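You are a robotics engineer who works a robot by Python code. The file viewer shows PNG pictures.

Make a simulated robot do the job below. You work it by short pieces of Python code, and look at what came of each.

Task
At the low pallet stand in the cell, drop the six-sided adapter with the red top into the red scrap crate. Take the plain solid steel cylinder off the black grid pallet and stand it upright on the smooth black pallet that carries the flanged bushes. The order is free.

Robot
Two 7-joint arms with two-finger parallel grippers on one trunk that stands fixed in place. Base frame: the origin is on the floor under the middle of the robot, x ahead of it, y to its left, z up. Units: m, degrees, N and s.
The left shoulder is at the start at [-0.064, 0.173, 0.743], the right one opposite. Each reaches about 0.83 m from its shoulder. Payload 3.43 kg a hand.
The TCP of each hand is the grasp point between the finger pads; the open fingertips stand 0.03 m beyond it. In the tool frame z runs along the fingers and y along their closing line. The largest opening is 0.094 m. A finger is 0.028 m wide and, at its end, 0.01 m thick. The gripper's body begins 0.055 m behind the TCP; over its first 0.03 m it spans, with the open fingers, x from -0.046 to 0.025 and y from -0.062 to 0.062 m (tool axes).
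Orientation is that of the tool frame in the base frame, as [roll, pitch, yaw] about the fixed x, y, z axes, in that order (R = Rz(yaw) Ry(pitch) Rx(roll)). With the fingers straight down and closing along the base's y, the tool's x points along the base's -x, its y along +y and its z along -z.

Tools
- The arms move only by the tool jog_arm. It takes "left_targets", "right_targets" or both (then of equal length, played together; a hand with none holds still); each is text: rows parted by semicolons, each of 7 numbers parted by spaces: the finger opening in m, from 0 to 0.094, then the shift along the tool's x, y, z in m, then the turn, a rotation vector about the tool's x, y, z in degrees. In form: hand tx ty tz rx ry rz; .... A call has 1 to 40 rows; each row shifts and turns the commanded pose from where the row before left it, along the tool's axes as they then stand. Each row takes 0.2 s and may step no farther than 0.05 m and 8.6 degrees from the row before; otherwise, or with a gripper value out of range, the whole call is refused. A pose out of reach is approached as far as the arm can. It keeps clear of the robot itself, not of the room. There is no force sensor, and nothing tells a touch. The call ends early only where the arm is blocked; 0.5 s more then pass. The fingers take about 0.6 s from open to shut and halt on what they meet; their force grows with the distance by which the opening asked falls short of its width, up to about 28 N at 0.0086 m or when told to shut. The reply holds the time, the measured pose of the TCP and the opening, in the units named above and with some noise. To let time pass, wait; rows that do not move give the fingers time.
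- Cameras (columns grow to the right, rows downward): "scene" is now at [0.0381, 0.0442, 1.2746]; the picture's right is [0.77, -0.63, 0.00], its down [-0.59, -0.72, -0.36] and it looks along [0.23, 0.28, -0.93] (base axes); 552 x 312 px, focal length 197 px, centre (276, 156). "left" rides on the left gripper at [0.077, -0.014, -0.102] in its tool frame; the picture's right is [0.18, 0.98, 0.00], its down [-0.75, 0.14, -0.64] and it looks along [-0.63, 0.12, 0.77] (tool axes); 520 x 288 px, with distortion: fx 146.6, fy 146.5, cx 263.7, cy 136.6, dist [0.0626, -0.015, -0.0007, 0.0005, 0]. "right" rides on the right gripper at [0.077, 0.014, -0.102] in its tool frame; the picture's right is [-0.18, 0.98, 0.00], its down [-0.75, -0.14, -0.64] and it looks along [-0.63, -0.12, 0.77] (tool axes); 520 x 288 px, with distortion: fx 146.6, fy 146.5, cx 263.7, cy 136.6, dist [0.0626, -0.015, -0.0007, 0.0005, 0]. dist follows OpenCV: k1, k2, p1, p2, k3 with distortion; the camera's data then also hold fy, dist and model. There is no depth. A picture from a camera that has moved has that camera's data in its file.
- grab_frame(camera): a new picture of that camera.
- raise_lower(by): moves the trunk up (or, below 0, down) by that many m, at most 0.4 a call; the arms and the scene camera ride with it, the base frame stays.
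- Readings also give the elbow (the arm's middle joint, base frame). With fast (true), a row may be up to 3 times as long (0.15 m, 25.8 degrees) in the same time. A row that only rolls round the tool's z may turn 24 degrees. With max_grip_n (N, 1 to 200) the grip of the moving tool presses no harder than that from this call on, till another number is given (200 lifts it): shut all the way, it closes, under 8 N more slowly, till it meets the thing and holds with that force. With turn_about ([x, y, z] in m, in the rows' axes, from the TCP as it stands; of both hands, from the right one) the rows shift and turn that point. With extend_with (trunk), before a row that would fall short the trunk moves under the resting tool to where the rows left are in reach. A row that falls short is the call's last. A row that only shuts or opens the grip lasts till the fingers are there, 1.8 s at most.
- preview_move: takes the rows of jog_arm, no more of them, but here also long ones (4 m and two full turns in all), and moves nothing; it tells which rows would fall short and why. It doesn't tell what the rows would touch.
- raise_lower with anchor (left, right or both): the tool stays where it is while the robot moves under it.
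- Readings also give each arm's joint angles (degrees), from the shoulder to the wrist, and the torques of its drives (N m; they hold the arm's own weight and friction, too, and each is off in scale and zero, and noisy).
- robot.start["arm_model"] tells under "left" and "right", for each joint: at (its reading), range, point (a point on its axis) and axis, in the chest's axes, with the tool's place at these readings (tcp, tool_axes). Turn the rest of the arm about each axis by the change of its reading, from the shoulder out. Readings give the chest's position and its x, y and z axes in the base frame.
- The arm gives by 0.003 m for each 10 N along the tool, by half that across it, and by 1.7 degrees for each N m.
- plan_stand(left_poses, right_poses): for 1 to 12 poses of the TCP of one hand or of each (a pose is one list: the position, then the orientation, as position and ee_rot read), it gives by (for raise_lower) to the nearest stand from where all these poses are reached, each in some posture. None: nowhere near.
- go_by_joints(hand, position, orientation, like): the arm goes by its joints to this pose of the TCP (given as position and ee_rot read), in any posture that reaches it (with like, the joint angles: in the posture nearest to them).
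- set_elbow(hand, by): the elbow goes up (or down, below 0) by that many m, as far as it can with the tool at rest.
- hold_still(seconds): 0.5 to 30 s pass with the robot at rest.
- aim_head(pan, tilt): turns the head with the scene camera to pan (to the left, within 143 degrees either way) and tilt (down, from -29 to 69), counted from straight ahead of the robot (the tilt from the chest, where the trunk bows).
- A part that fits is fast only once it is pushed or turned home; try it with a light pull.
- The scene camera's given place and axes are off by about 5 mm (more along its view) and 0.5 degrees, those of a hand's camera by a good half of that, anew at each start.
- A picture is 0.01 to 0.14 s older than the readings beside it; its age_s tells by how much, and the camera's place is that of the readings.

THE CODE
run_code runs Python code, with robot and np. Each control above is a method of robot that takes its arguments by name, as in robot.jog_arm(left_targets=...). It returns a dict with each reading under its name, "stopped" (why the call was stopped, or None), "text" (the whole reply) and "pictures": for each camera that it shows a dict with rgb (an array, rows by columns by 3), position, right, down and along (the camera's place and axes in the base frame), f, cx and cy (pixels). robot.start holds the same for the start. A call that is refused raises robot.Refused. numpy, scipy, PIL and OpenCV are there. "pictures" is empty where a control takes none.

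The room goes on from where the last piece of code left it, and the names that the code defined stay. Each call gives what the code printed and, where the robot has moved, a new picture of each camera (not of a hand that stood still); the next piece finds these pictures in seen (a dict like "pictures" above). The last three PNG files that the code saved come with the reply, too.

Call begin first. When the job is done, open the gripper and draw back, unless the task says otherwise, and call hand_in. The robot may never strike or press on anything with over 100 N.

Request:
begin()

```text
The code runs in /workdir/runs/start0.
t: 0.0
left_position: [0.0537, 0.5269, 0.5925]
left_ee_rot: [180.0, 0.0, 180.0]
left_gripper_width: 0.0938
left_joint angles: [65.3, 2.0, -6.5, 119.2, 12.7, 36.2, -83.1]
left_joint torques: [1.08, -12.98, -1.5, -3.41, -0.05, 0.1, 0.04]
left_elbow: [0.0197, 0.3239, 1.0163]
right_position: [0.3589, 0.0492, 0.5709]
right_ee_rot: [180.0, 0.0, -180.0]
right_gripper_width: 0.094
right_joint angles: [-43.5, 40.8, -16.0, 92.6, -19.1, 47.2, 41.9]
right_joint torques: [-6.31, -12.96, 1.74, -4.99, -0.01, 0.01, -0.03]
right_elbow: [0.1716, -0.1026, 0.9529]
trunk travel left (down, up): [-0.025, 0.31]
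chest position: [-0.0923, 0.0007, 0.7499]
chest axes: [[0.9701, 0.0, -0.2426], [0.0, 1.0, 0.0], [0.2426, 0.0, 0.9701]]
head pan, tilt: [50.6, 68.8]
at 0 s; pictures: scene, right, left
```

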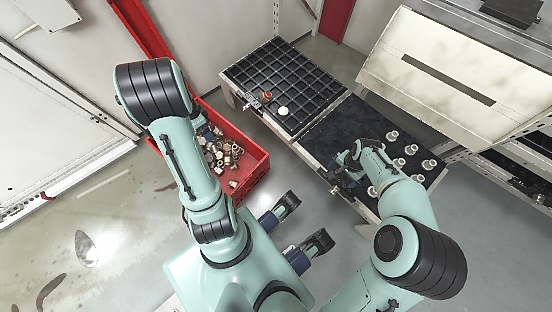

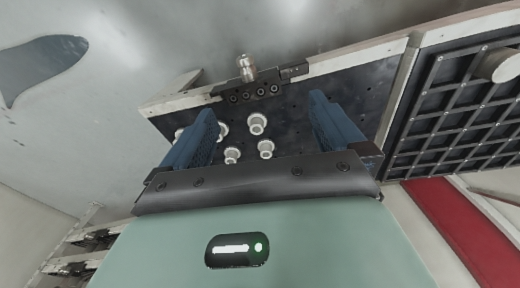

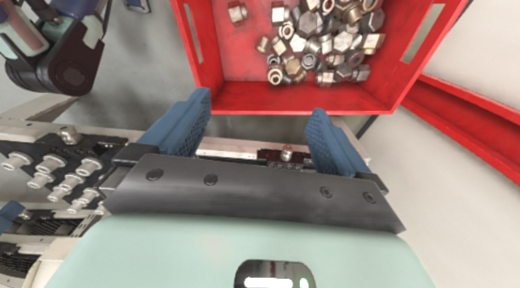

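```python
from PIL import Image
import cv2
s=robot.start
print(s.keys())
for k,p in s['pictures'].items():
    print(k,{a:b for a,b in p.items() if a!='rgb'})
print(s['arm_model'])
def up(p,name,box=None,k=3):
    im=Image.fromarray(p['rgb'])
    if box: im=im.crop(box)
    im=im.resize((im.width*k,im.height*k),Image.BICUBIC); im.save(name)
up(s['pictures']['scene'],'a.png',k=3)
up(s['pictures']['scene'],'b.png',(200,30,460,230),k=6)
```

```text
dict_keys(['stopped', 'text', 't', 'left_position', 'left_ee_rot', 'left_gripper_width', 'left_joint angles', 'left_joint torques', 'left_elbow', 'right_position', 'right_ee_rot', 'right_gripper_width', 'right_joint angles', 'right_joint torques', 'right_elbow', 'trunk travel left (down, up)', 'chest position', 'chest axes', 'head pan, tilt', 'pictures', 'arm_model'])
scene {'position': array([0.0381, 0.0442, 1.2746]), 'right': array([ 0.7732, -0.6342,  0.    ]), 'down': array([-0.5911, -0.7206, -0.3624]), 'along': array([ 0.2298,  0.2802, -0.932 ]), 'f': 196.8, 'cx': 276.0, 'cy': 156.0, 'age_s': 0.027}
right {'position': array([0.2824, 0.0648, 0.6736]), 'right': array([ 0.1832,  0.9831, -0.001 ]), 'down': array([ 0.7536, -0.1399,  0.6423]), 'along': array([ 0.6312, -0.1184, -0.7665]), 'f': 146.6, 'cx': 263.7, 'cy': 136.6, 'fy': 146.5, 'dist': array([ 0.0626, -0.015 , -0.0007,  0.0005,  0.    ]), 'model': 'radial', 'age_s': 0.029}
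left {'position': array([-0.0238,  0.5139,  0.6939]), 'right': array([-1.851e-01,  9.827e-01,  8.000e-04]), 'down': array([0.7538, 0.1414, 0.6417]), 'along': array([ 0.6306,  0.1194, -0.7669]), 'f': 146.6, 'cx': 263.7, 'cy': 136.6, 'fy': 146.5, 'dist': array([ 0.0626, -0.015 , -0.0007,  0.0005,  0.    ]), 'model': 'radial', 'age_s': 0.047}
{'left': {'at': [65.32, 2.01, -6.51, 119.17, 12.73, 36.24, -83.06], 'range': [[-129.0, 129.0], [-84.0, 118.0], [-147.0, 147.0], [2.0, 147.0], [-164.0, 164.0], [-115.0, 115.0], [-172.0, 172.0]], 'point': [[0.03, 0.1192, -0.1485], [0.03, 0.1734, 0.0], [0.0314, 0.2095, 0.0898], [0.0458, 0.3248, 0.2864], [0.0768, 0.4074, 0.2361], [0.1305, 0.5262, 0.0813], [0.1474, 0.5262, 0.0134]], 'axis': [[0.0, 0.3429, 0.9394], [-0.9087, 0.3922, -0.1432], [-0.0146, -0.3726, -0.9279], [-0.9501, 0.2943, -0.1032], [-0.2649, -0.5869, 0.7651], [-0.963, 0.1208, -0.2408], [-0.2426, 0.0, 0.9702]], 'slides': [False, False, False, False, False, False, False], 'tcp': [0.1802, 0.5262, -0.1176], 'tool_axes': [[-0.9702, 0.0, -0.2426], [0.0, 1.0, 0.0], [0.2426, 0.0, -0.9702]]}, 'right': {'at': [-43.46, 40.8, -15.95, 92.65, -19.07, 47.22, 41.92], 'range': [[-129.0, 129.0], [-84.0, 118.0], [-147.0, 147.0], [2.0, 147.0], [-164.0, 164.0], [-115.0, 115.0], [-172.0, 172.0]], 'point': [[0.03, -0.1192, -0.1485], [0.03, -0.1734, 0.0], [0.0759, -0.1577, 0.0837], [0.2084, -0.1033, 0.2617], [0.2925, -0.05, 0.2414], [0.4331, 0.0492, 0.1349], [0.4501, 0.0492, 0.067]], 'axis': [[0.0, 0.3429, -0.9394], [-0.6879, 0.6818, 0.2489], [0.4743, 0.1627, 0.8652], [-0.5104, 0.8516, 0.1197], [0.6947, 0.4903, -0.5264], [-0.648, 0.7442, -0.162], [0.2426, 0.0001, -0.9702]], 'slides': [False, False, False, False, False, False, False], 'tcp': [0.4828, 0.0492, -0.064], 'tool_axes': [[-0.9702, 0.0001,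 -0.2426], [0.0001, 1.0, 0.0001], [0.2426, 0.0001, -0.9702]]}}
at 0 s; pictures: a.png, b.png
```

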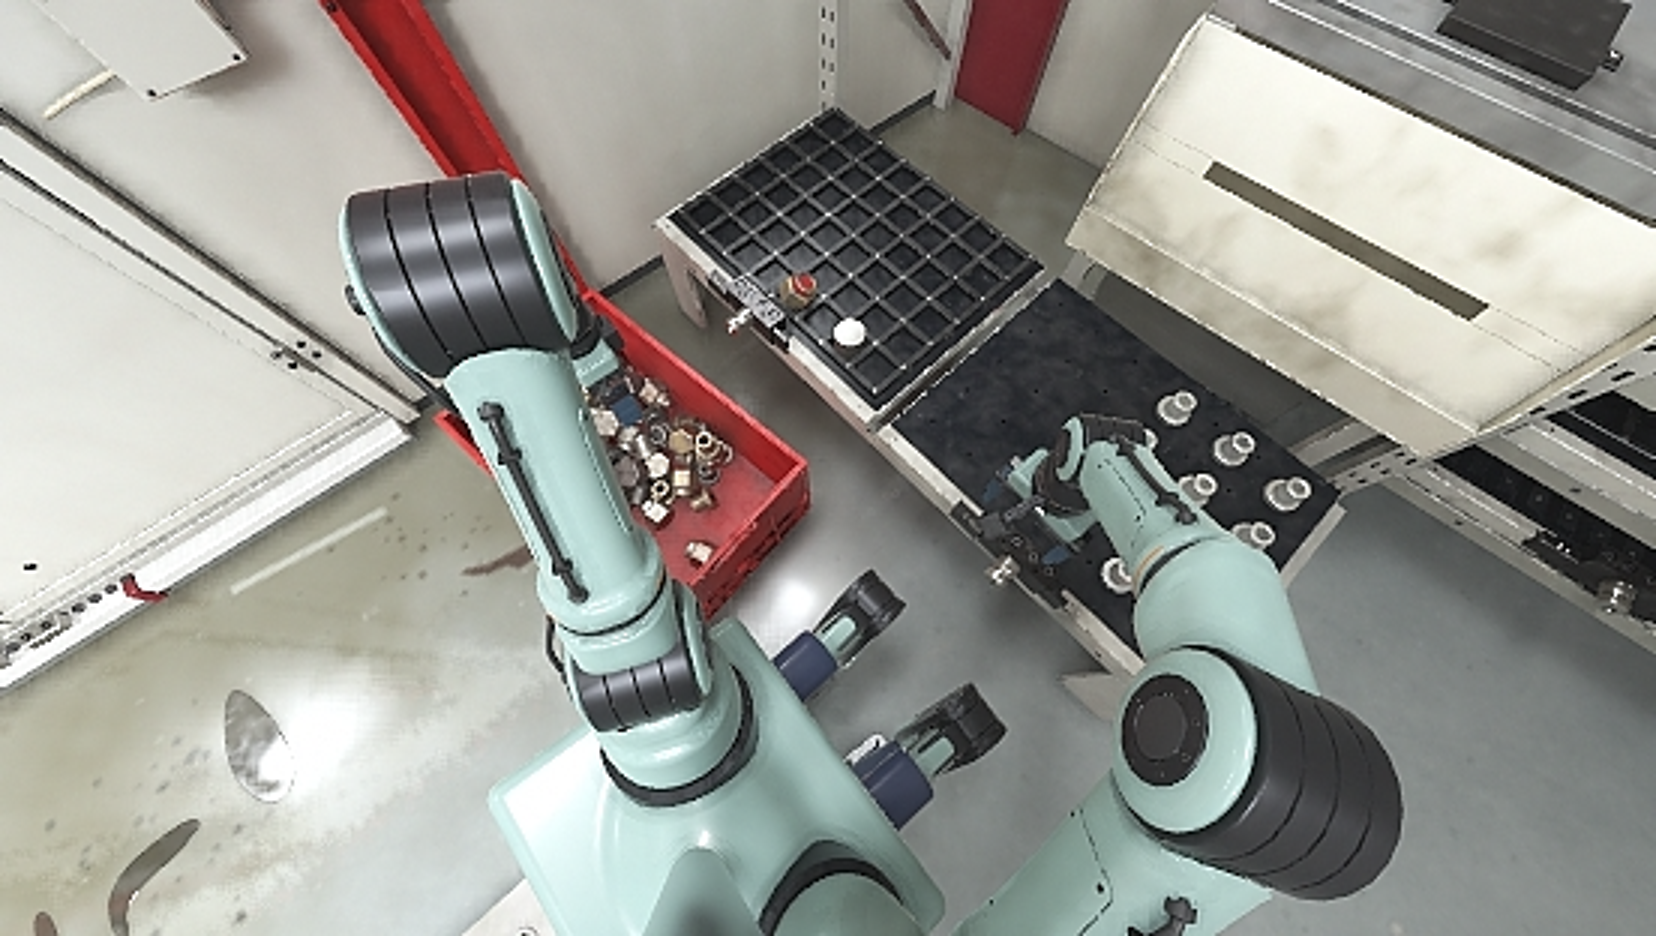

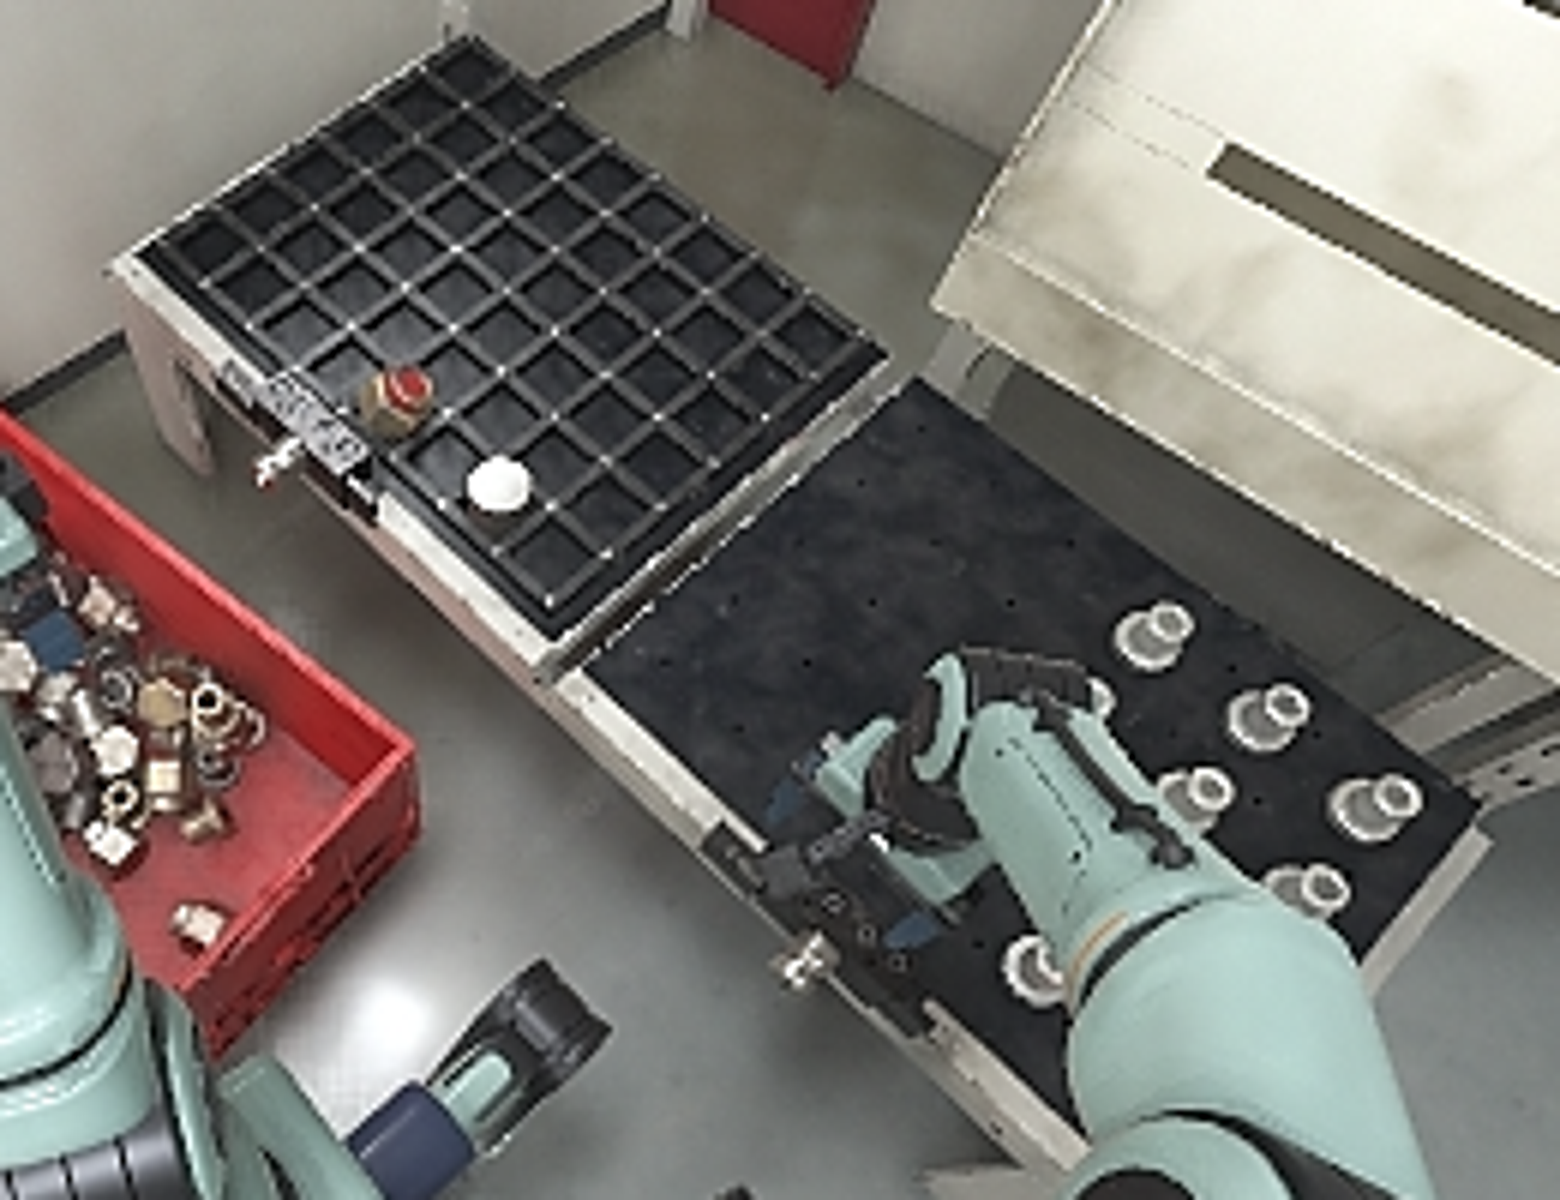

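```python
from scipy.spatial.transform import Rotation as Rot
def ray(p,u,v):
    if 'dist' in p:
        K=np.array([[p['f'],0,p['cx']],[0,p['fy'],p['cy']],[0,0,1.]])
        q=cv2.undistortPointsIter(np.array([[[u,v]]],float),K,np.array(p['dist'],float),None,None,(3,100,1e-9))[0,0]
    else: q=((u-p['cx'])/p['f'],(v-p['cy'])/p['f'])
    d=q[0]*p['right']+q[1]*p['down']+p['along']
    return np.array(p['position']),d/np.linalg.norm(d)
def onz(p,u,v,z):
    o,d=ray(p,u,v); return o+d*(z-o[2])/d[2]
def proj(p,X):
    X=np.array(X,float)-p['position']; x,y,z=X@p['right'],X@p['down'],X@p['along']
    x/=z;y/=z
    if 'dist' in p:
        k1,k2,p1,p2,k3=p['dist'];r=x*x+y*y;c=1+k1*r+k2*r*r+k3*r**3
        x,y=x*c+2*p1*x*y+p2*(r+2*x*x),y*c+p1*(r+2*y*y)+2*p2*x*y
    return np.array([p['cx']+p['f']*x,p['cy']+p.get('fy',p['f'])*y])
def tri(*obs):
    A=np.zeros((3,3));b=np.zeros(3);R=[]
    for p,u,v in obs:
        o,d=ray(p,u,v);M=np.eye(3)-np.outer(d,d);A+=M;b+=M@o;R.append((o,M))
    X=np.linalg.solve(A,b)
    return X.round(4),[round(float(np.linalg.norm(M@(X-o))),4) for o,M in R]
P0=s['pictures']
up(P0['right'],'a.png',k=3);up(P0['left'],'b.png',k=3)
print(tri((P0['scene'],283.2,110.8),(P0['right'],507,65)))
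print(tri((P0['scene'],333.5,191),(P0['right'],246,66)))
print(tri((P0['scene'],246,107),(P0['left'],287,153)))
```

```text
(array([0.454 , 0.496 , 0.3658]), [0.0053, 0.0053])
(array([0.3557, 0.0152, 0.3677]), [0.0019, 0.0019])
(array([0.3261, 0.6624, 0.3391]), [0.0, 0.0])
at 0 s; pictures: a.png, b.png
```

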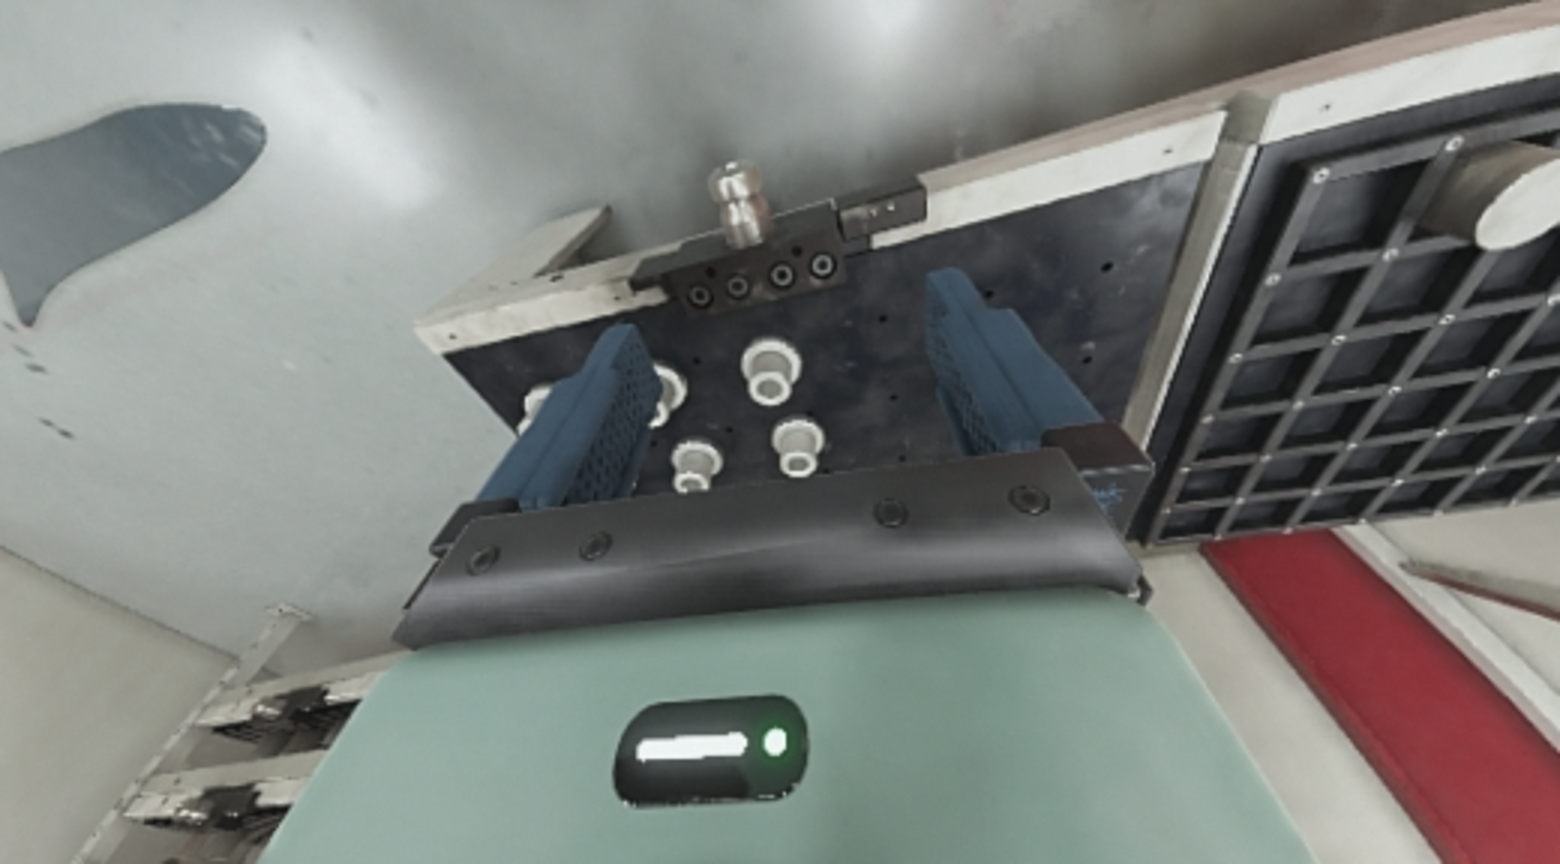

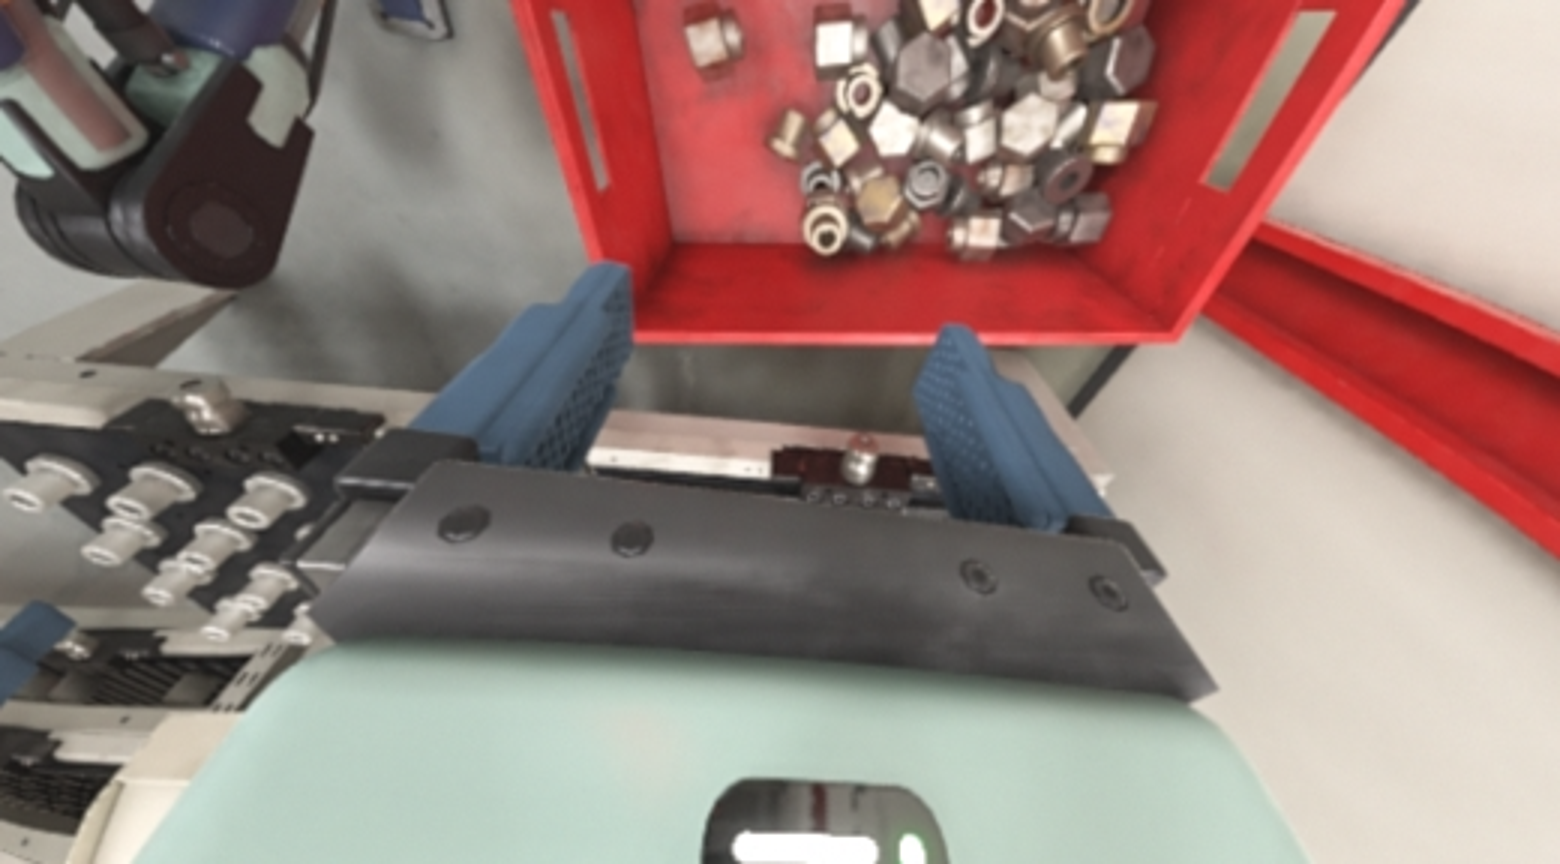

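```python
sc=P0['scene']
for n,(u,v),z in [('adapter',(267.5,94),.40),('cyl',(283.2,110.8),.39),('crate c1',(269,155),.2),('crate c2',(196,97),.2),('crate c3',(146,140),.2),('smooth c',(297,141),.35),('smooth far',(352,93),.35)]:
    print(n,onz(sc,u,v,z).round(3))
print(tri((sc,269,155),(P0['left'],208,113)),tri((sc,196,97),(P0['left'],393,113)))
last=dict(robot.start)
def Rm(e): return Rot.from_euler('xyz',e,degrees=True)
cmd={h:[np.array(last[h+'_position'],float),Rm(last[h+'_ee_rot'])] for h in('left','right')}
grip={'left':.094,'right':.094}
def down(yaw=180): return Rm([180,0,yaw])
def rows_to(p0,R0,p1,R1,g,step=.03,astep=6):
    rv=(R0.inv()*R1).as_rotvec()
    n=int(max(1,np.ceil(np.linalg.norm(p1-p0)/step),np.ceil(np.degrees(np.linalg.norm(rv))/astep)))
    out=[];R=R0
    for i in range(n):
        t=R.inv().apply((p1-p0)/n);r=np.degrees(rv/n)
        out.append(' '.join('%.5f'%x for x in [g,*t,*r]));R=R*Rot.from_rotvec(rv/n)
    return out
def show(r,h):
    print(h,'t',r['t'],r['stopped'],r[h+'_position'],r[h+'_ee_rot'],r[h+'_gripper_width'],'q',r[h+'_joint angles'],'tq',r[h+'_joint torques'],'elb',r[h+'_elbow'])
def move(h,p=None,R=None,g=None,step=.03,astep=6,preview=False,**kw):
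    global last
    p0,R0=np.array(last[h+'_position'],float),Rm(last[h+'_ee_rot'])
    if np.linalg.norm(p0-cmd[h][0])<.004 and (R0.inv()*cmd[h][1]).magnitude()<.03: p0,R0=cmd[h]
    p1=p0 if p is None else np.array(p,float);R1=R0 if R is None else R
    if g is None:g=grip[h]
    rows=rows_to(p0,R0,p1,R1,g,step,astep)
    if preview:
        r=robot.preview_move(**{h+'_targets':';'.join(rows)});print(r['text']);return
    for i in range(0,len(rows),40):
        r=robot.jog_arm(**{h+'_targets':';'.join(rows[i:i+40])},**kw);last=r
        if r['stopped']:break
    grip[h]=g;cmd[h]=[p1,R1];show(r,h);return r
move('left',[.40,.55,.56],preview=True)
print(robot.plan_stand(left_poses=[[.43,.6,.37,180,0,180],[.45,.48,.37,180,0,180],[.48,.27,.37,180,0,180],[.05,.55,.3,180,0,180]])['text'])
```

```text
adapter [0.447 0.616 0.4  ]
cyl [0.449 0.485 0.39 ]
crate c1 [0.275 0.398 0.2  ]
crate c2 [0.159 1.028 0.2  ]
crate c3 [-0.239  0.946  0.2  ]
smooth c [0.403 0.318 0.35 ]
smooth far [0.851 0.346 0.35 ]
(array([0.2624, 0.3782, 0.2632]), [0.0012, 0.0012]) (array([0.1503, 0.9643, 0.2728]), [0.0021, 0.0021])
every row is in reach
by: None
at 0 s; pictures: scene
```

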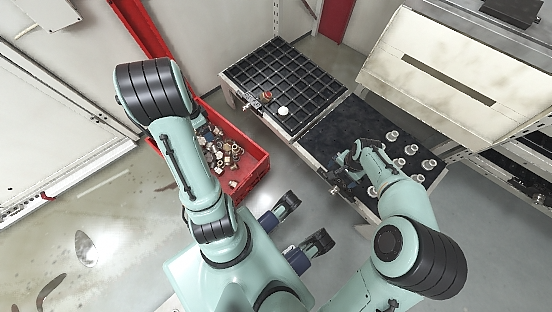

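```python
for p in [[.44,.61,.37],[.45,.48,.37],[.48,.27,.37],[.05,.55,.3],[.1,.6,.35]]:
    print(p,robot.plan_stand(left_poses=[p+[180,0,180]])['text'],robot.plan_stand(left_poses=[p+[180,15,180]])['text'])
    move('left',p,preview=True)
print(Rm([180,15,180]).as_matrix().round(2))
```

```text
[0.44, 0.61, 0.37] by: None by: None
left hand would fall short: row 14, 15, 16 (row 14: the arm is stretched; short by 0.017 m and 0.0 degrees; no clear posture reaches the last pose from here; with extend_with the robot looks for a place from which the rows are in reach)
[0.45, 0.48, 0.37] by: None by: 0.0
every row is in reach
[0.48, 0.27, 0.37] by: 0.0 by: 0.0
every row is in reach
[0.05, 0.55, 0.3] by: 0.0 by: 0.0
every row is in reach
[0.1, 0.6, 0.35] by: 0.0 by: 0.0
every row is in reach
[[-0.97  0.    0.26]
 [ 0.    1.    0.  ]
 [-0.26  0.   -0.97]]
at 0 s; pictures: scene
```

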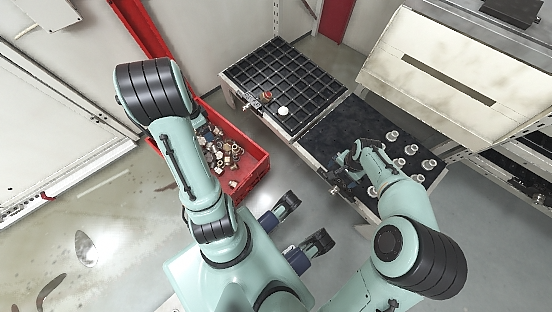

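```python
r=move('left',[.36,.55,.54]);P1=r['pictures'];print(P1.keys())
print(r['text'])
up(P1['left'],'a.png',k=3)
```

```text
left t 2.8 None [0.3599, 0.5488, 0.5407] [-179.9, -0.1, 180.0] 0.0938 q [36.6, 36.5, -1.9, 62.3, -6.4, 58.1, -38.1] tq [-2.24, -20.26, -0.42, -4.67, -0.04, 0.04, 0.01] elb [0.1512, 0.3797, 0.8748]
dict_keys([])
t: 2.8
left_position: [0.3599, 0.5488, 0.5407]
left_ee_rot: [-179.9, -0.1, 180.0]
left_gripper_width: 0.0938
left_joint angles: [36.6, 36.5, -1.9, 62.3, -6.4, 58.1, -38.1]
left_joint torques: [-2.24, -20.26, -0.42, -4.67, -0.04, 0.04, 0.01]
left_elbow: [0.1512, 0.3797, 0.8748]
right_position: [0.3588, 0.0492, 0.571]
right_ee_rot: [180.0, 0.0, -180.0]
right_gripper_width: 0.094
right_joint angles: [-43.5, 40.8, -16.0, 92.7, -19.1, 47.2, 41.9]
right_joint torques: [-6.0, -13.02, 1.64, -5.22, 0.01, 0.05, -0.06]
right_elbow: [0.1716, -0.1026, 0.9529]
left joints allow a turn about the tool's z of: [150.0, -230.0]
trunk travel left (down, up): [-0.025, 0.31]
chest position: [-0.0923, 0.0007, 0.7499]
chest axes: [[0.9701, 0.0, -0.2426], [0.0, 1.0, 0.0], [0.2426, 0.0, 0.9701]]
head pan, tilt: [50.6, 68.8]
Traceback (most recent call last):
  File "code5", line 4, in <module>
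    up(P1['left'],'a.png',k=3)
       ~~^^^^^^^^
KeyError: 'left'
at 3 s; pictures: scene, left
```

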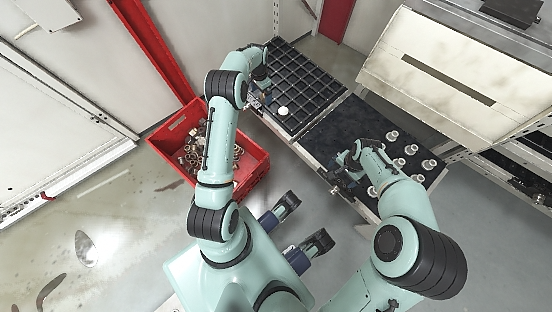

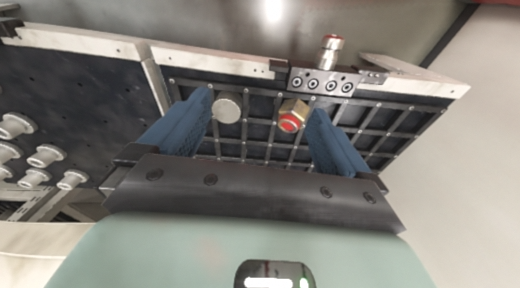

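```python
P1=dict(seen)
up(P1['left'],'a.png',(140,20,400,170),k=6)
r=move('left',[.40,.55,.47])
P2={'left':robot.grab_frame(camera='left')['pictures']['left']}
up(P2['left'],'b.png',(130,0,420,170),k=5)
```

```text
left t 3.9 None [0.4007, 0.5483, 0.4702] [180.0, 0.0, 180.0] 0.0938 q [35.0, 52.1, -2.0, 44.2, -6.6, 60.8, -36.3] tq [-2.49, -21.78, -0.52, -4.64, -0.02, 0.01, 0.02] elb [0.1802, 0.3787, 0.7881]
at 4 s; pictures: scene, left, a.png, b.png
```

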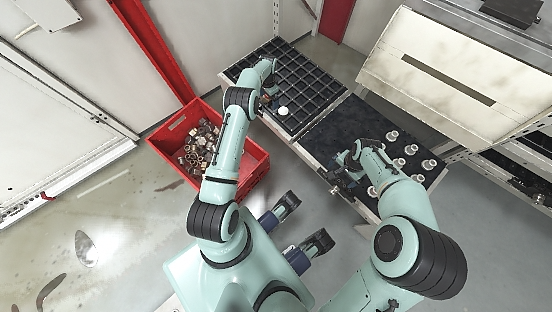

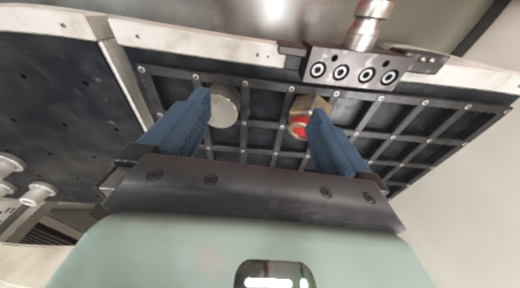

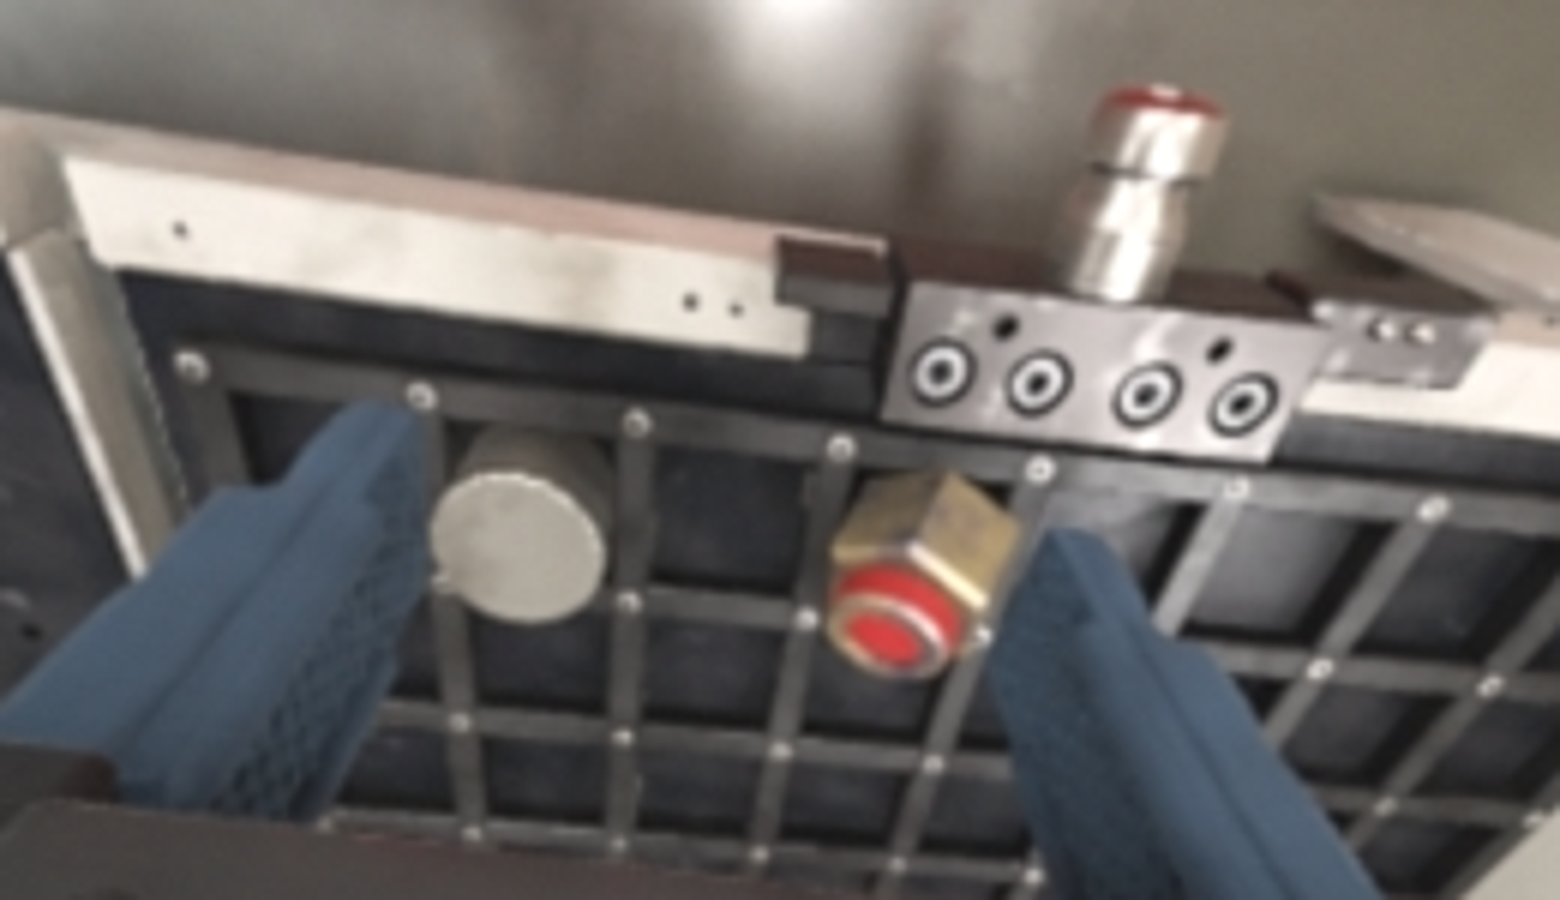

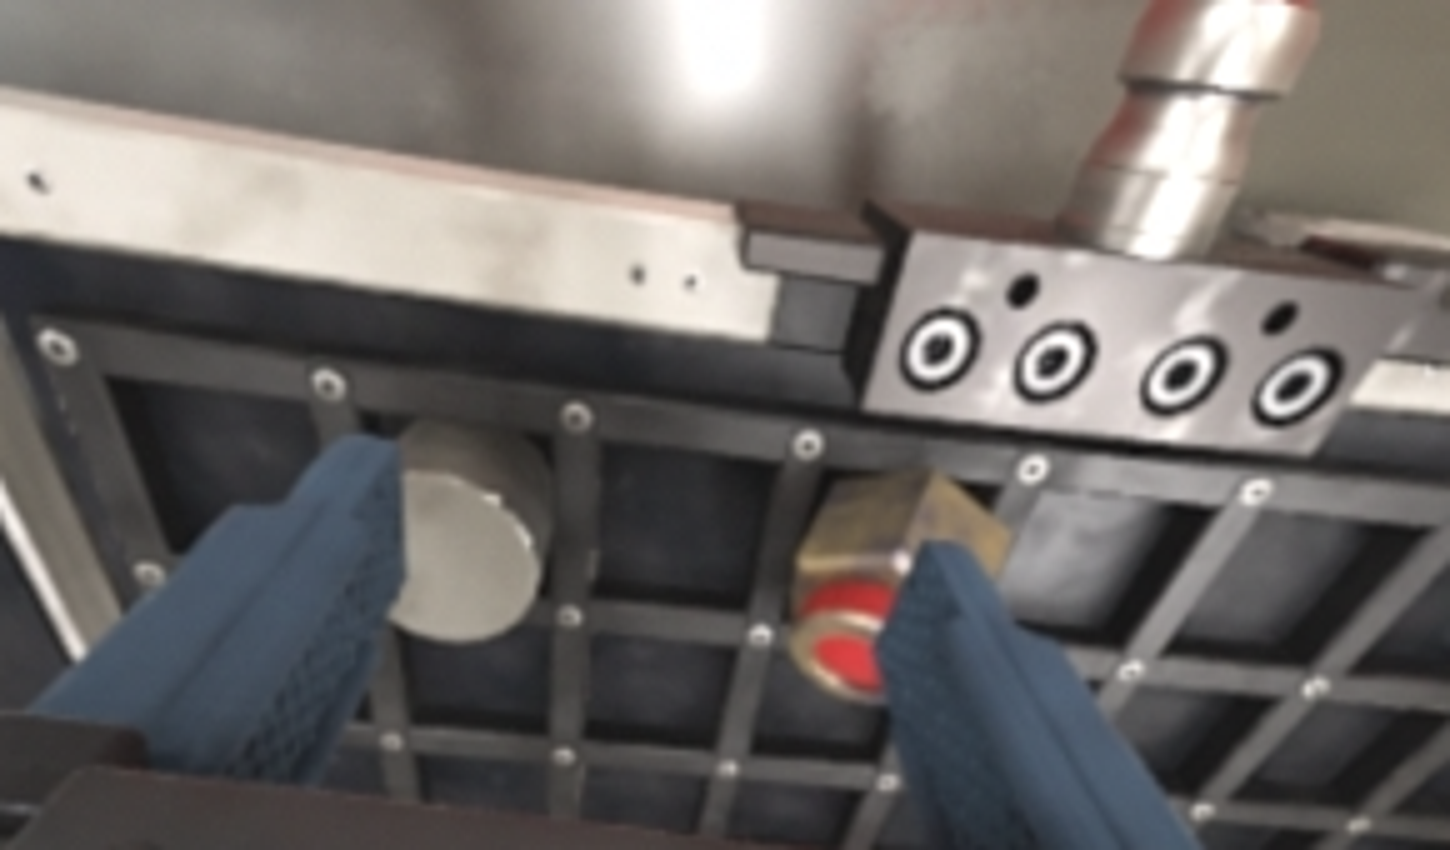

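```python
def gf(c): return robot.grab_frame(camera=c)['pictures'][c]
L1=P1['left'];L2=P2['left']
r=move('left',[.41,.47,.47]);L3=gf('left')
r=move('left',[.41,.62,.47]);L4=gf('left')
up(L3,'a.png',(130,0,430,170),k=5);up(L4,'b.png',(80,0,380,170),k=5)
```

```text
left t 4.9 None [0.4118, 0.4709, 0.4696] [179.9, 0.0, -180.0] 0.0938 q [26.3, 44.2, -4.4, 64.1, -9.2, 49.9, -26.8] tq [-3.61, -20.4, -0.25, -3.99, -0.09, 0.1, 0.09] elb [0.1884, 0.3505, 0.8421]
left t 6.2 None [0.4098, 0.574, 0.4705] [-180.0, 0.0, 180.0] 0.0938 q [37.0, 66.7, -1.3, 12.7, -5.6, 77.3, -39.8] tq [-2.52, -21.52, -0.64, -5.53, -0.06, 0.18, -0.02] elb [0.1841, 0.3832, 0.7053]
at 6 s; pictures: scene, left, a.png, b.png
```

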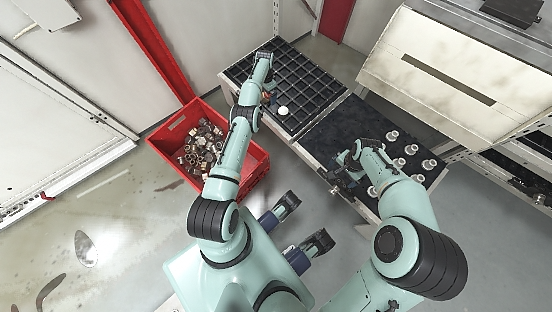

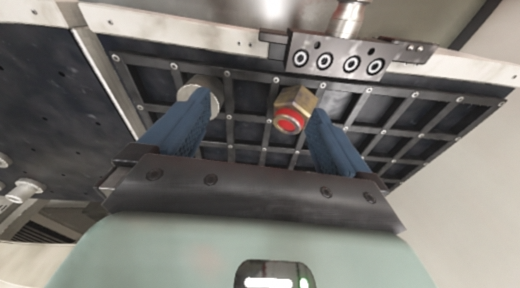

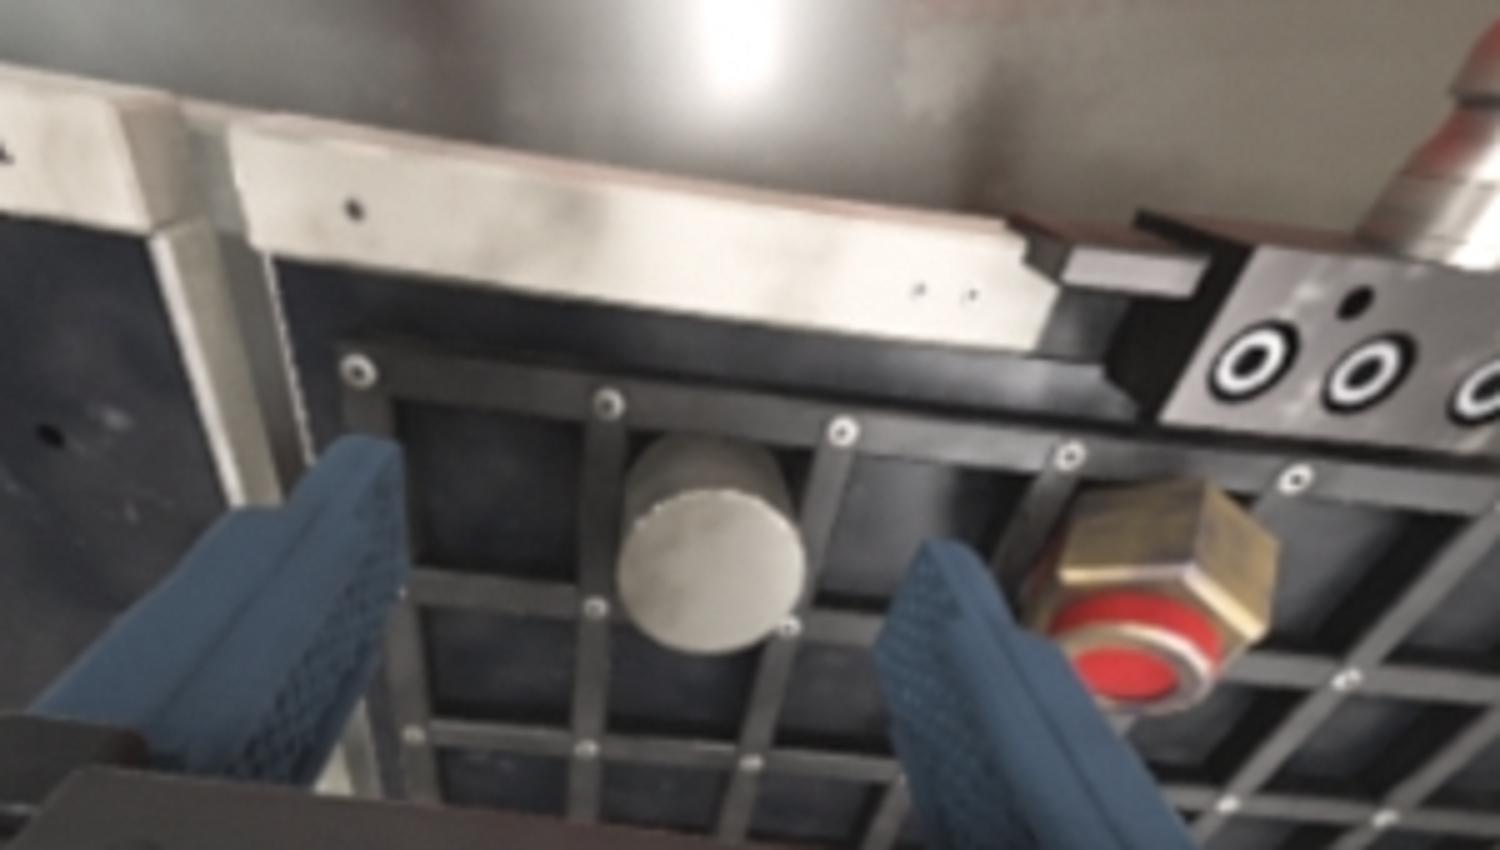

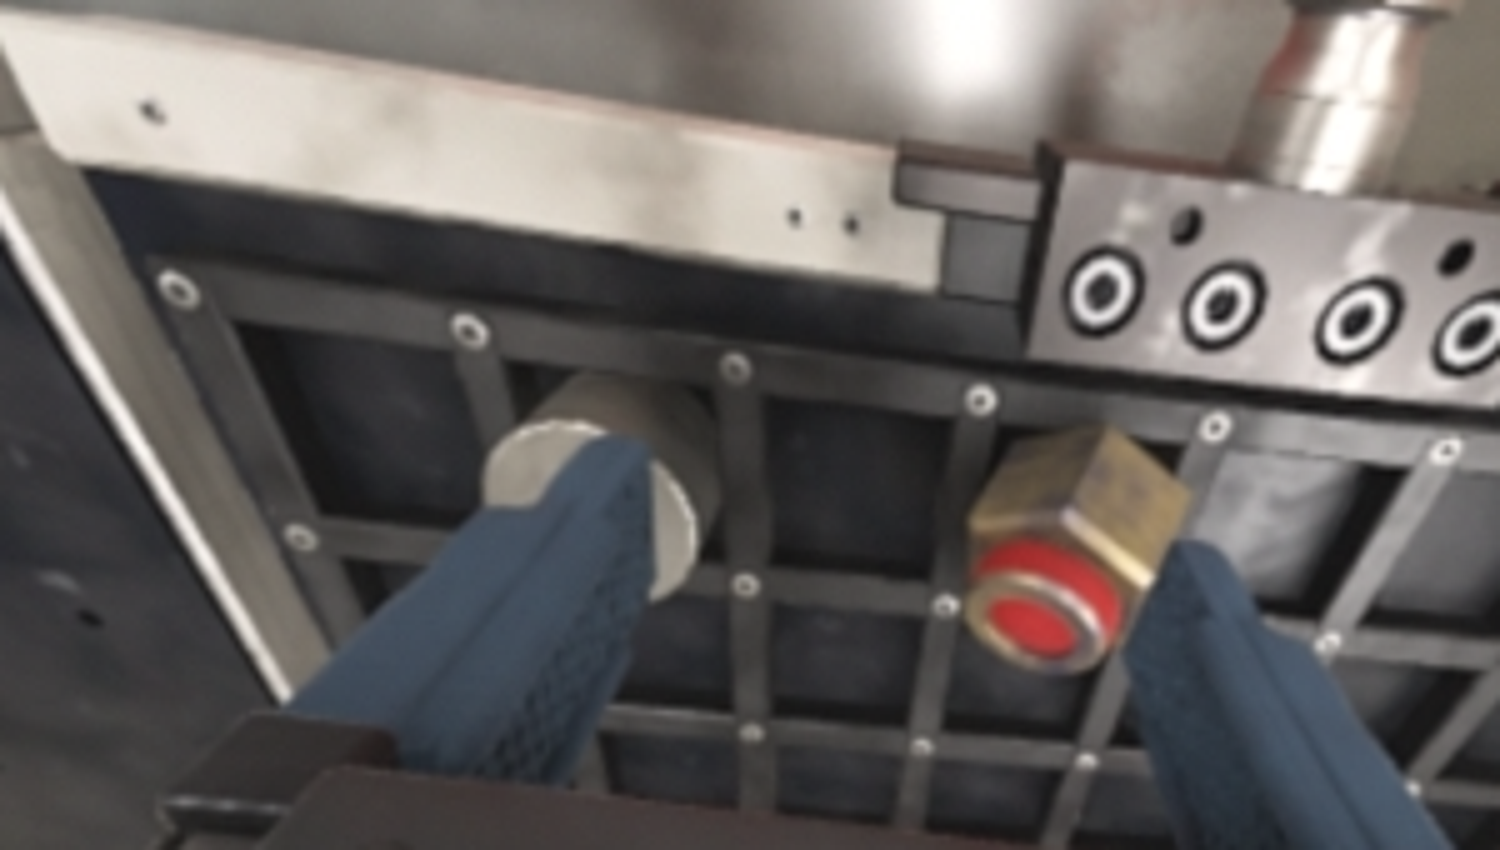

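```python
print(r['text'])
def c(p,x0,y0,k): return lambda u,v:(p,x0+(u+.5)/k-.5,y0+(v+.5)/k-.5)
a1=c(L1,140,20,6);a2=c(L2,130,0,5);a3=c(L3,130,0,5);a4=c(L4,80,0,5)
F={'r0':[(190,365),(57,347),(357,370),(178,289)],
'r1':[(420,395),(328,384),(608,403),(469,330)],
'r2':[(637,422),(575,416),(842,431),(735,367)],
'r3':[(840,446),(807,444),(1069,456),(980,399)],
'r4':[(1040,469),(1033,468),(1295,478),(1214,427)],
's2':[(628,601),(569,616),(789,627),(744,584)],
'bolt1':[(941,373),(939,349),(1254,362),(1103,291)],
'hexcorner_top':[(915,549),(905,562),(1188,573),(1072,514)],
'hexcorner_bot':[(950,472),(934,470),(1208,480),(1108,426)],
'hexL_top':[(836,553),(800,567),(1062,578),(972,526)],
'hexR_top':[(985,606),None,(1255,636),(1145,586)],
'red':[(886,638),None,(1125,676),(1032,629)],
'cyltop':[(518,548),None,(711,571),None],
}
for k,v in F.items():
    print(k,tri(*[a(*q) for a,q in zip((a1,a2,a3,a4),v) if q]))
```

```text
t: 6.2
left_position: [0.4098, 0.574, 0.4705]
left_ee_rot: [-180.0, 0.0, 180.0]
left_gripper_width: 0.0938
left_joint angles: [37.0, 66.7, -1.3, 12.7, -5.6, 77.3, -39.8]
left_joint torques: [-2.52, -21.52, -0.64, -5.53, -0.06, 0.18, -0.02]
left_elbow: [0.1841, 0.3832, 0.7053]
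left hand out of reach, approached as far as the arm can: row 5 (row 5: the arm is stretched; short by 0.02 m and 0.0 degrees)
right_position: [0.3588, 0.0492, 0.571]
right_ee_rot: [180.0, 0.0, -180.0]
right_gripper_width: 0.094
right_joint angles: [-43.6, 40.6, -16.0, 92.7, -19.1, 47.4, 42.0]
right_joint torques: [-6.52, -13.36, 1.7, -4.92, -0.03, 0.08, -0.02]
right_elbow: [0.1747, -0.105, 0.9525]
left joints allow a turn about the tool's z of: [130.0, -210.0]
trunk travel left (down, up): [-0.025, 0.31]
chest position: [-0.0928, -0.0009, 0.7497]
chest axes: [[0.9701, 0.0, -0.2428], [0.0, 1.0, 0.0001], [0.2428, -0.0001, 0.9701]]
head pan, tilt: [50.6, 68.8]
r0 (array([0.4166, 0.3804, 0.3519]), [0.0009, 0.0008, 0.0004, 0.0003])
r1 (array([0.4115, 0.4512, 0.3526]), [0.0011, 0.0008, 0.0006, 0.0003])
r2 (array([0.4071, 0.5216, 0.3516]), [0.0014, 0.0008, 0.0007, 0.0005])
r3 (array([0.4027, 0.5919, 0.3514]), [0.0014, 0.0007, 0.0009, 0.0005])
r4 (array([0.3982, 0.6627, 0.3513]), [0.0013, 0.0006, 0.0006, 0.0008])
s2 (array([0.4777, 0.5262, 0.354 ]), [0.0012, 0.0007, 0.0008, 0.0006])
bolt1 (array([0.3668, 0.6127, 0.3699]), [0.0009, 0.0004, 0.0007, 0.0005])
hexcorner_top (array([0.4158, 0.6179, 0.3906]), [0.0012, 0.0016, 0.0011, 0.0012])
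hexcorner_bot (array([0.3996, 0.6281, 0.363 ]), [0.0011, 0.0006, 0.0004, 0.0009])
hexL_top (array([0.4305, 0.5952, 0.376 ]), [0.0019, 0.0012, 0.0009, 0.0009])
hexR_top (array([0.4293, 0.6439, 0.3959]), [0.0017, 0.0009, 0.0015])
red (array([0.4481, 0.616 , 0.3969]), [0.0018, 0.0013, 0.0008])
cyltop (array([0.4463, 0.4888, 0.3784]), [0.0004, 0.0004])
at 6 s; pictures: none, as the robot has not moved
```

```python
r=move('left',[.38,.54,.52])
r=robot.raise_lower(by=-.025);last=r;print(r['text'])
for p in [[.446,.489,.385],[.44,.62,.385]]:
    for lean in (0,10,20,30):
        d=np.array([p[0]+.06,p[1]-.17,0]);d/=np.linalg.norm(d)
        R=Rot.from_rotvec(np.radians(lean)*np.cross(d,[0,0,1]))*down()
        print(p,lean,R.as_matrix()[:,2].round(2),end=' ');move('left',p,R,preview=True)
```

```text
left t 7.5 None [0.3793, 0.5396, 0.5191] [180.0, 0.1, 180.0] 0.0938 q [35.0, 40.2, -1.7, 58.9, -7.3, 57.7, -35.9] tq [-2.54, -20.03, -0.08, -4.78, -0.02, 0.15, 0.01] elb [0.1664, 0.3757, 0.8505]
t: 8.6
left_position: [0.3807, 0.5402, 0.495]
left_ee_rot: [-179.9, 0.0, 180.0]
left_gripper_width: 0.0938
left_joint angles: [34.9, 41.0, -2.6, 59.4, -6.4, 56.5, -36.5]
left_joint torques: [-2.16, -20.09, 0.32, -4.38, -0.04, 0.02, -0.01]
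left_elbow: [0.1674, 0.3791, 0.8371]
right_position: [0.3598, 0.049, 0.5448]
right_ee_rot: [180.0, 0.0, -180.0]
right_gripper_width: 0.094
right_joint angles: [-43.2, 41.3, -15.9, 93.6, -19.5, 45.9, 42.4]
right_joint torques: [-5.81, -12.84, 1.56, -4.79, 0.0, -0.07, 0.0]
right_elbow: [0.1781, -0.1011, 0.9335]
trunk travel left (down, up): [0.0, 0.335]
chest position: [-0.0899, -0.0009, 0.7333]
chest axes: [[0.9701, 0.0, -0.2426], [0.0, 1.0, 0.0], [0.2426, 0.0, 0.9701]]
head pan, tilt: [50.6, 68.8]
[0.446, 0.489, 0.385] 0 [ 0.  0. -1.] every row is in reach
[0.446, 0.489, 0.385] 10 [ 0.15  0.09 -0.98] every row is in reach
[0.446, 0.489, 0.385] 20 [ 0.29  0.18 -0.94] every row is in reach
[0.446, 0.489, 0.385] 30 [ 0.42  0.27 -0.87] every row is in reach
[0.44, 0.62, 0.385] 0 [ 0.  0. -1.] left hand would fall short: row 3, 4, 5 (row 3: the arm is stretched; short by 0.018 m and 0.0 degrees; no clear posture reaches the last pose from here; with extend_with the robot looks for a place from which the rows are in reach)
[0.44, 0.62, 0.385] 10 [ 0.13  0.12 -0.98] left hand would fall short: row 4, 5 (row 4: the arm is stretched; short by 0.014 m and 1.0 degrees; no clear posture reaches the last pose from here; it does with the tool turned by [21.0, -21.0, 0.0] degrees about the base axes; with extend_with the robot looks for a place from which the rows are in reach)
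[0.44, 0.62, 0.385] 20 [ 0.25  0.23 -0.94] every row is in reach
[0.44, 0.62, 0.385] 30 [ 0.37  0.33 -0.87] every row is in reach
at 9 s; pictures: scene, right, left
```

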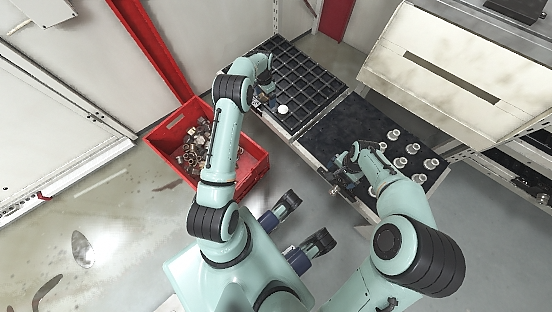

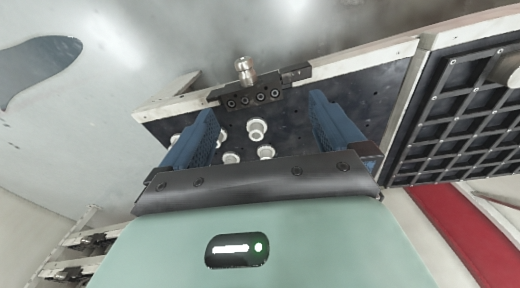

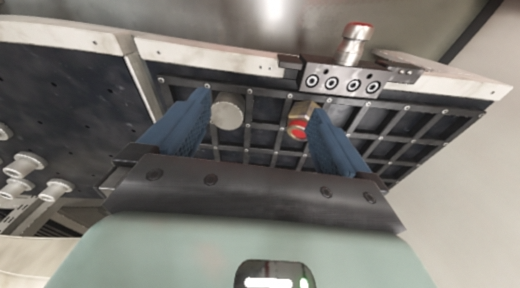

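```python
r=move('right',[.33,-.12,.56])
r=move('left',[.41,.36,.48]);L5=gf('left')
r=move('left',[.42,.24,.48]);L6=gf('left')
up(L5,'a.png',k=3);up(L6,'b.png',k=3)
```

```text
right t 10.4 None [0.3298, -0.1191, 0.5638] [179.9, 0.0, -180.0] 0.094 q [-32.2, 21.1, -20.9, 114.4, -24.3, 38.5, 28.9] tq [-4.25, -9.98, 1.74, -4.46, -0.07, 0.11, -0.02] elb [0.1356, -0.2069, 0.9775]
left t 12.4 None [0.4101, 0.3609, 0.4794] [180.0, 0.0, 180.0] 0.0938 q [12.6, 34.7, -7.9, 84.4, -14.2, 42.0, -11.8] tq [-4.2, -17.31, 0.53, -4.01, 0.12, 0.18, -0.04] elb [0.1885, 0.3058, 0.883]
left t 13.9 None [0.4191, 0.2404, 0.4791] [180.0, 0.0, 180.0] 0.0938 q [-3.7, 36.0, -11.5, 90.9, -18.5, 38.9, 5.7] tq [-5.0, -16.82, 1.05, -3.07, -0.01, 0.04, -0.01] elb [0.207, 0.2481, 0.8926]
at 14 s; pictures: scene, right, left, a.png, b.png
```

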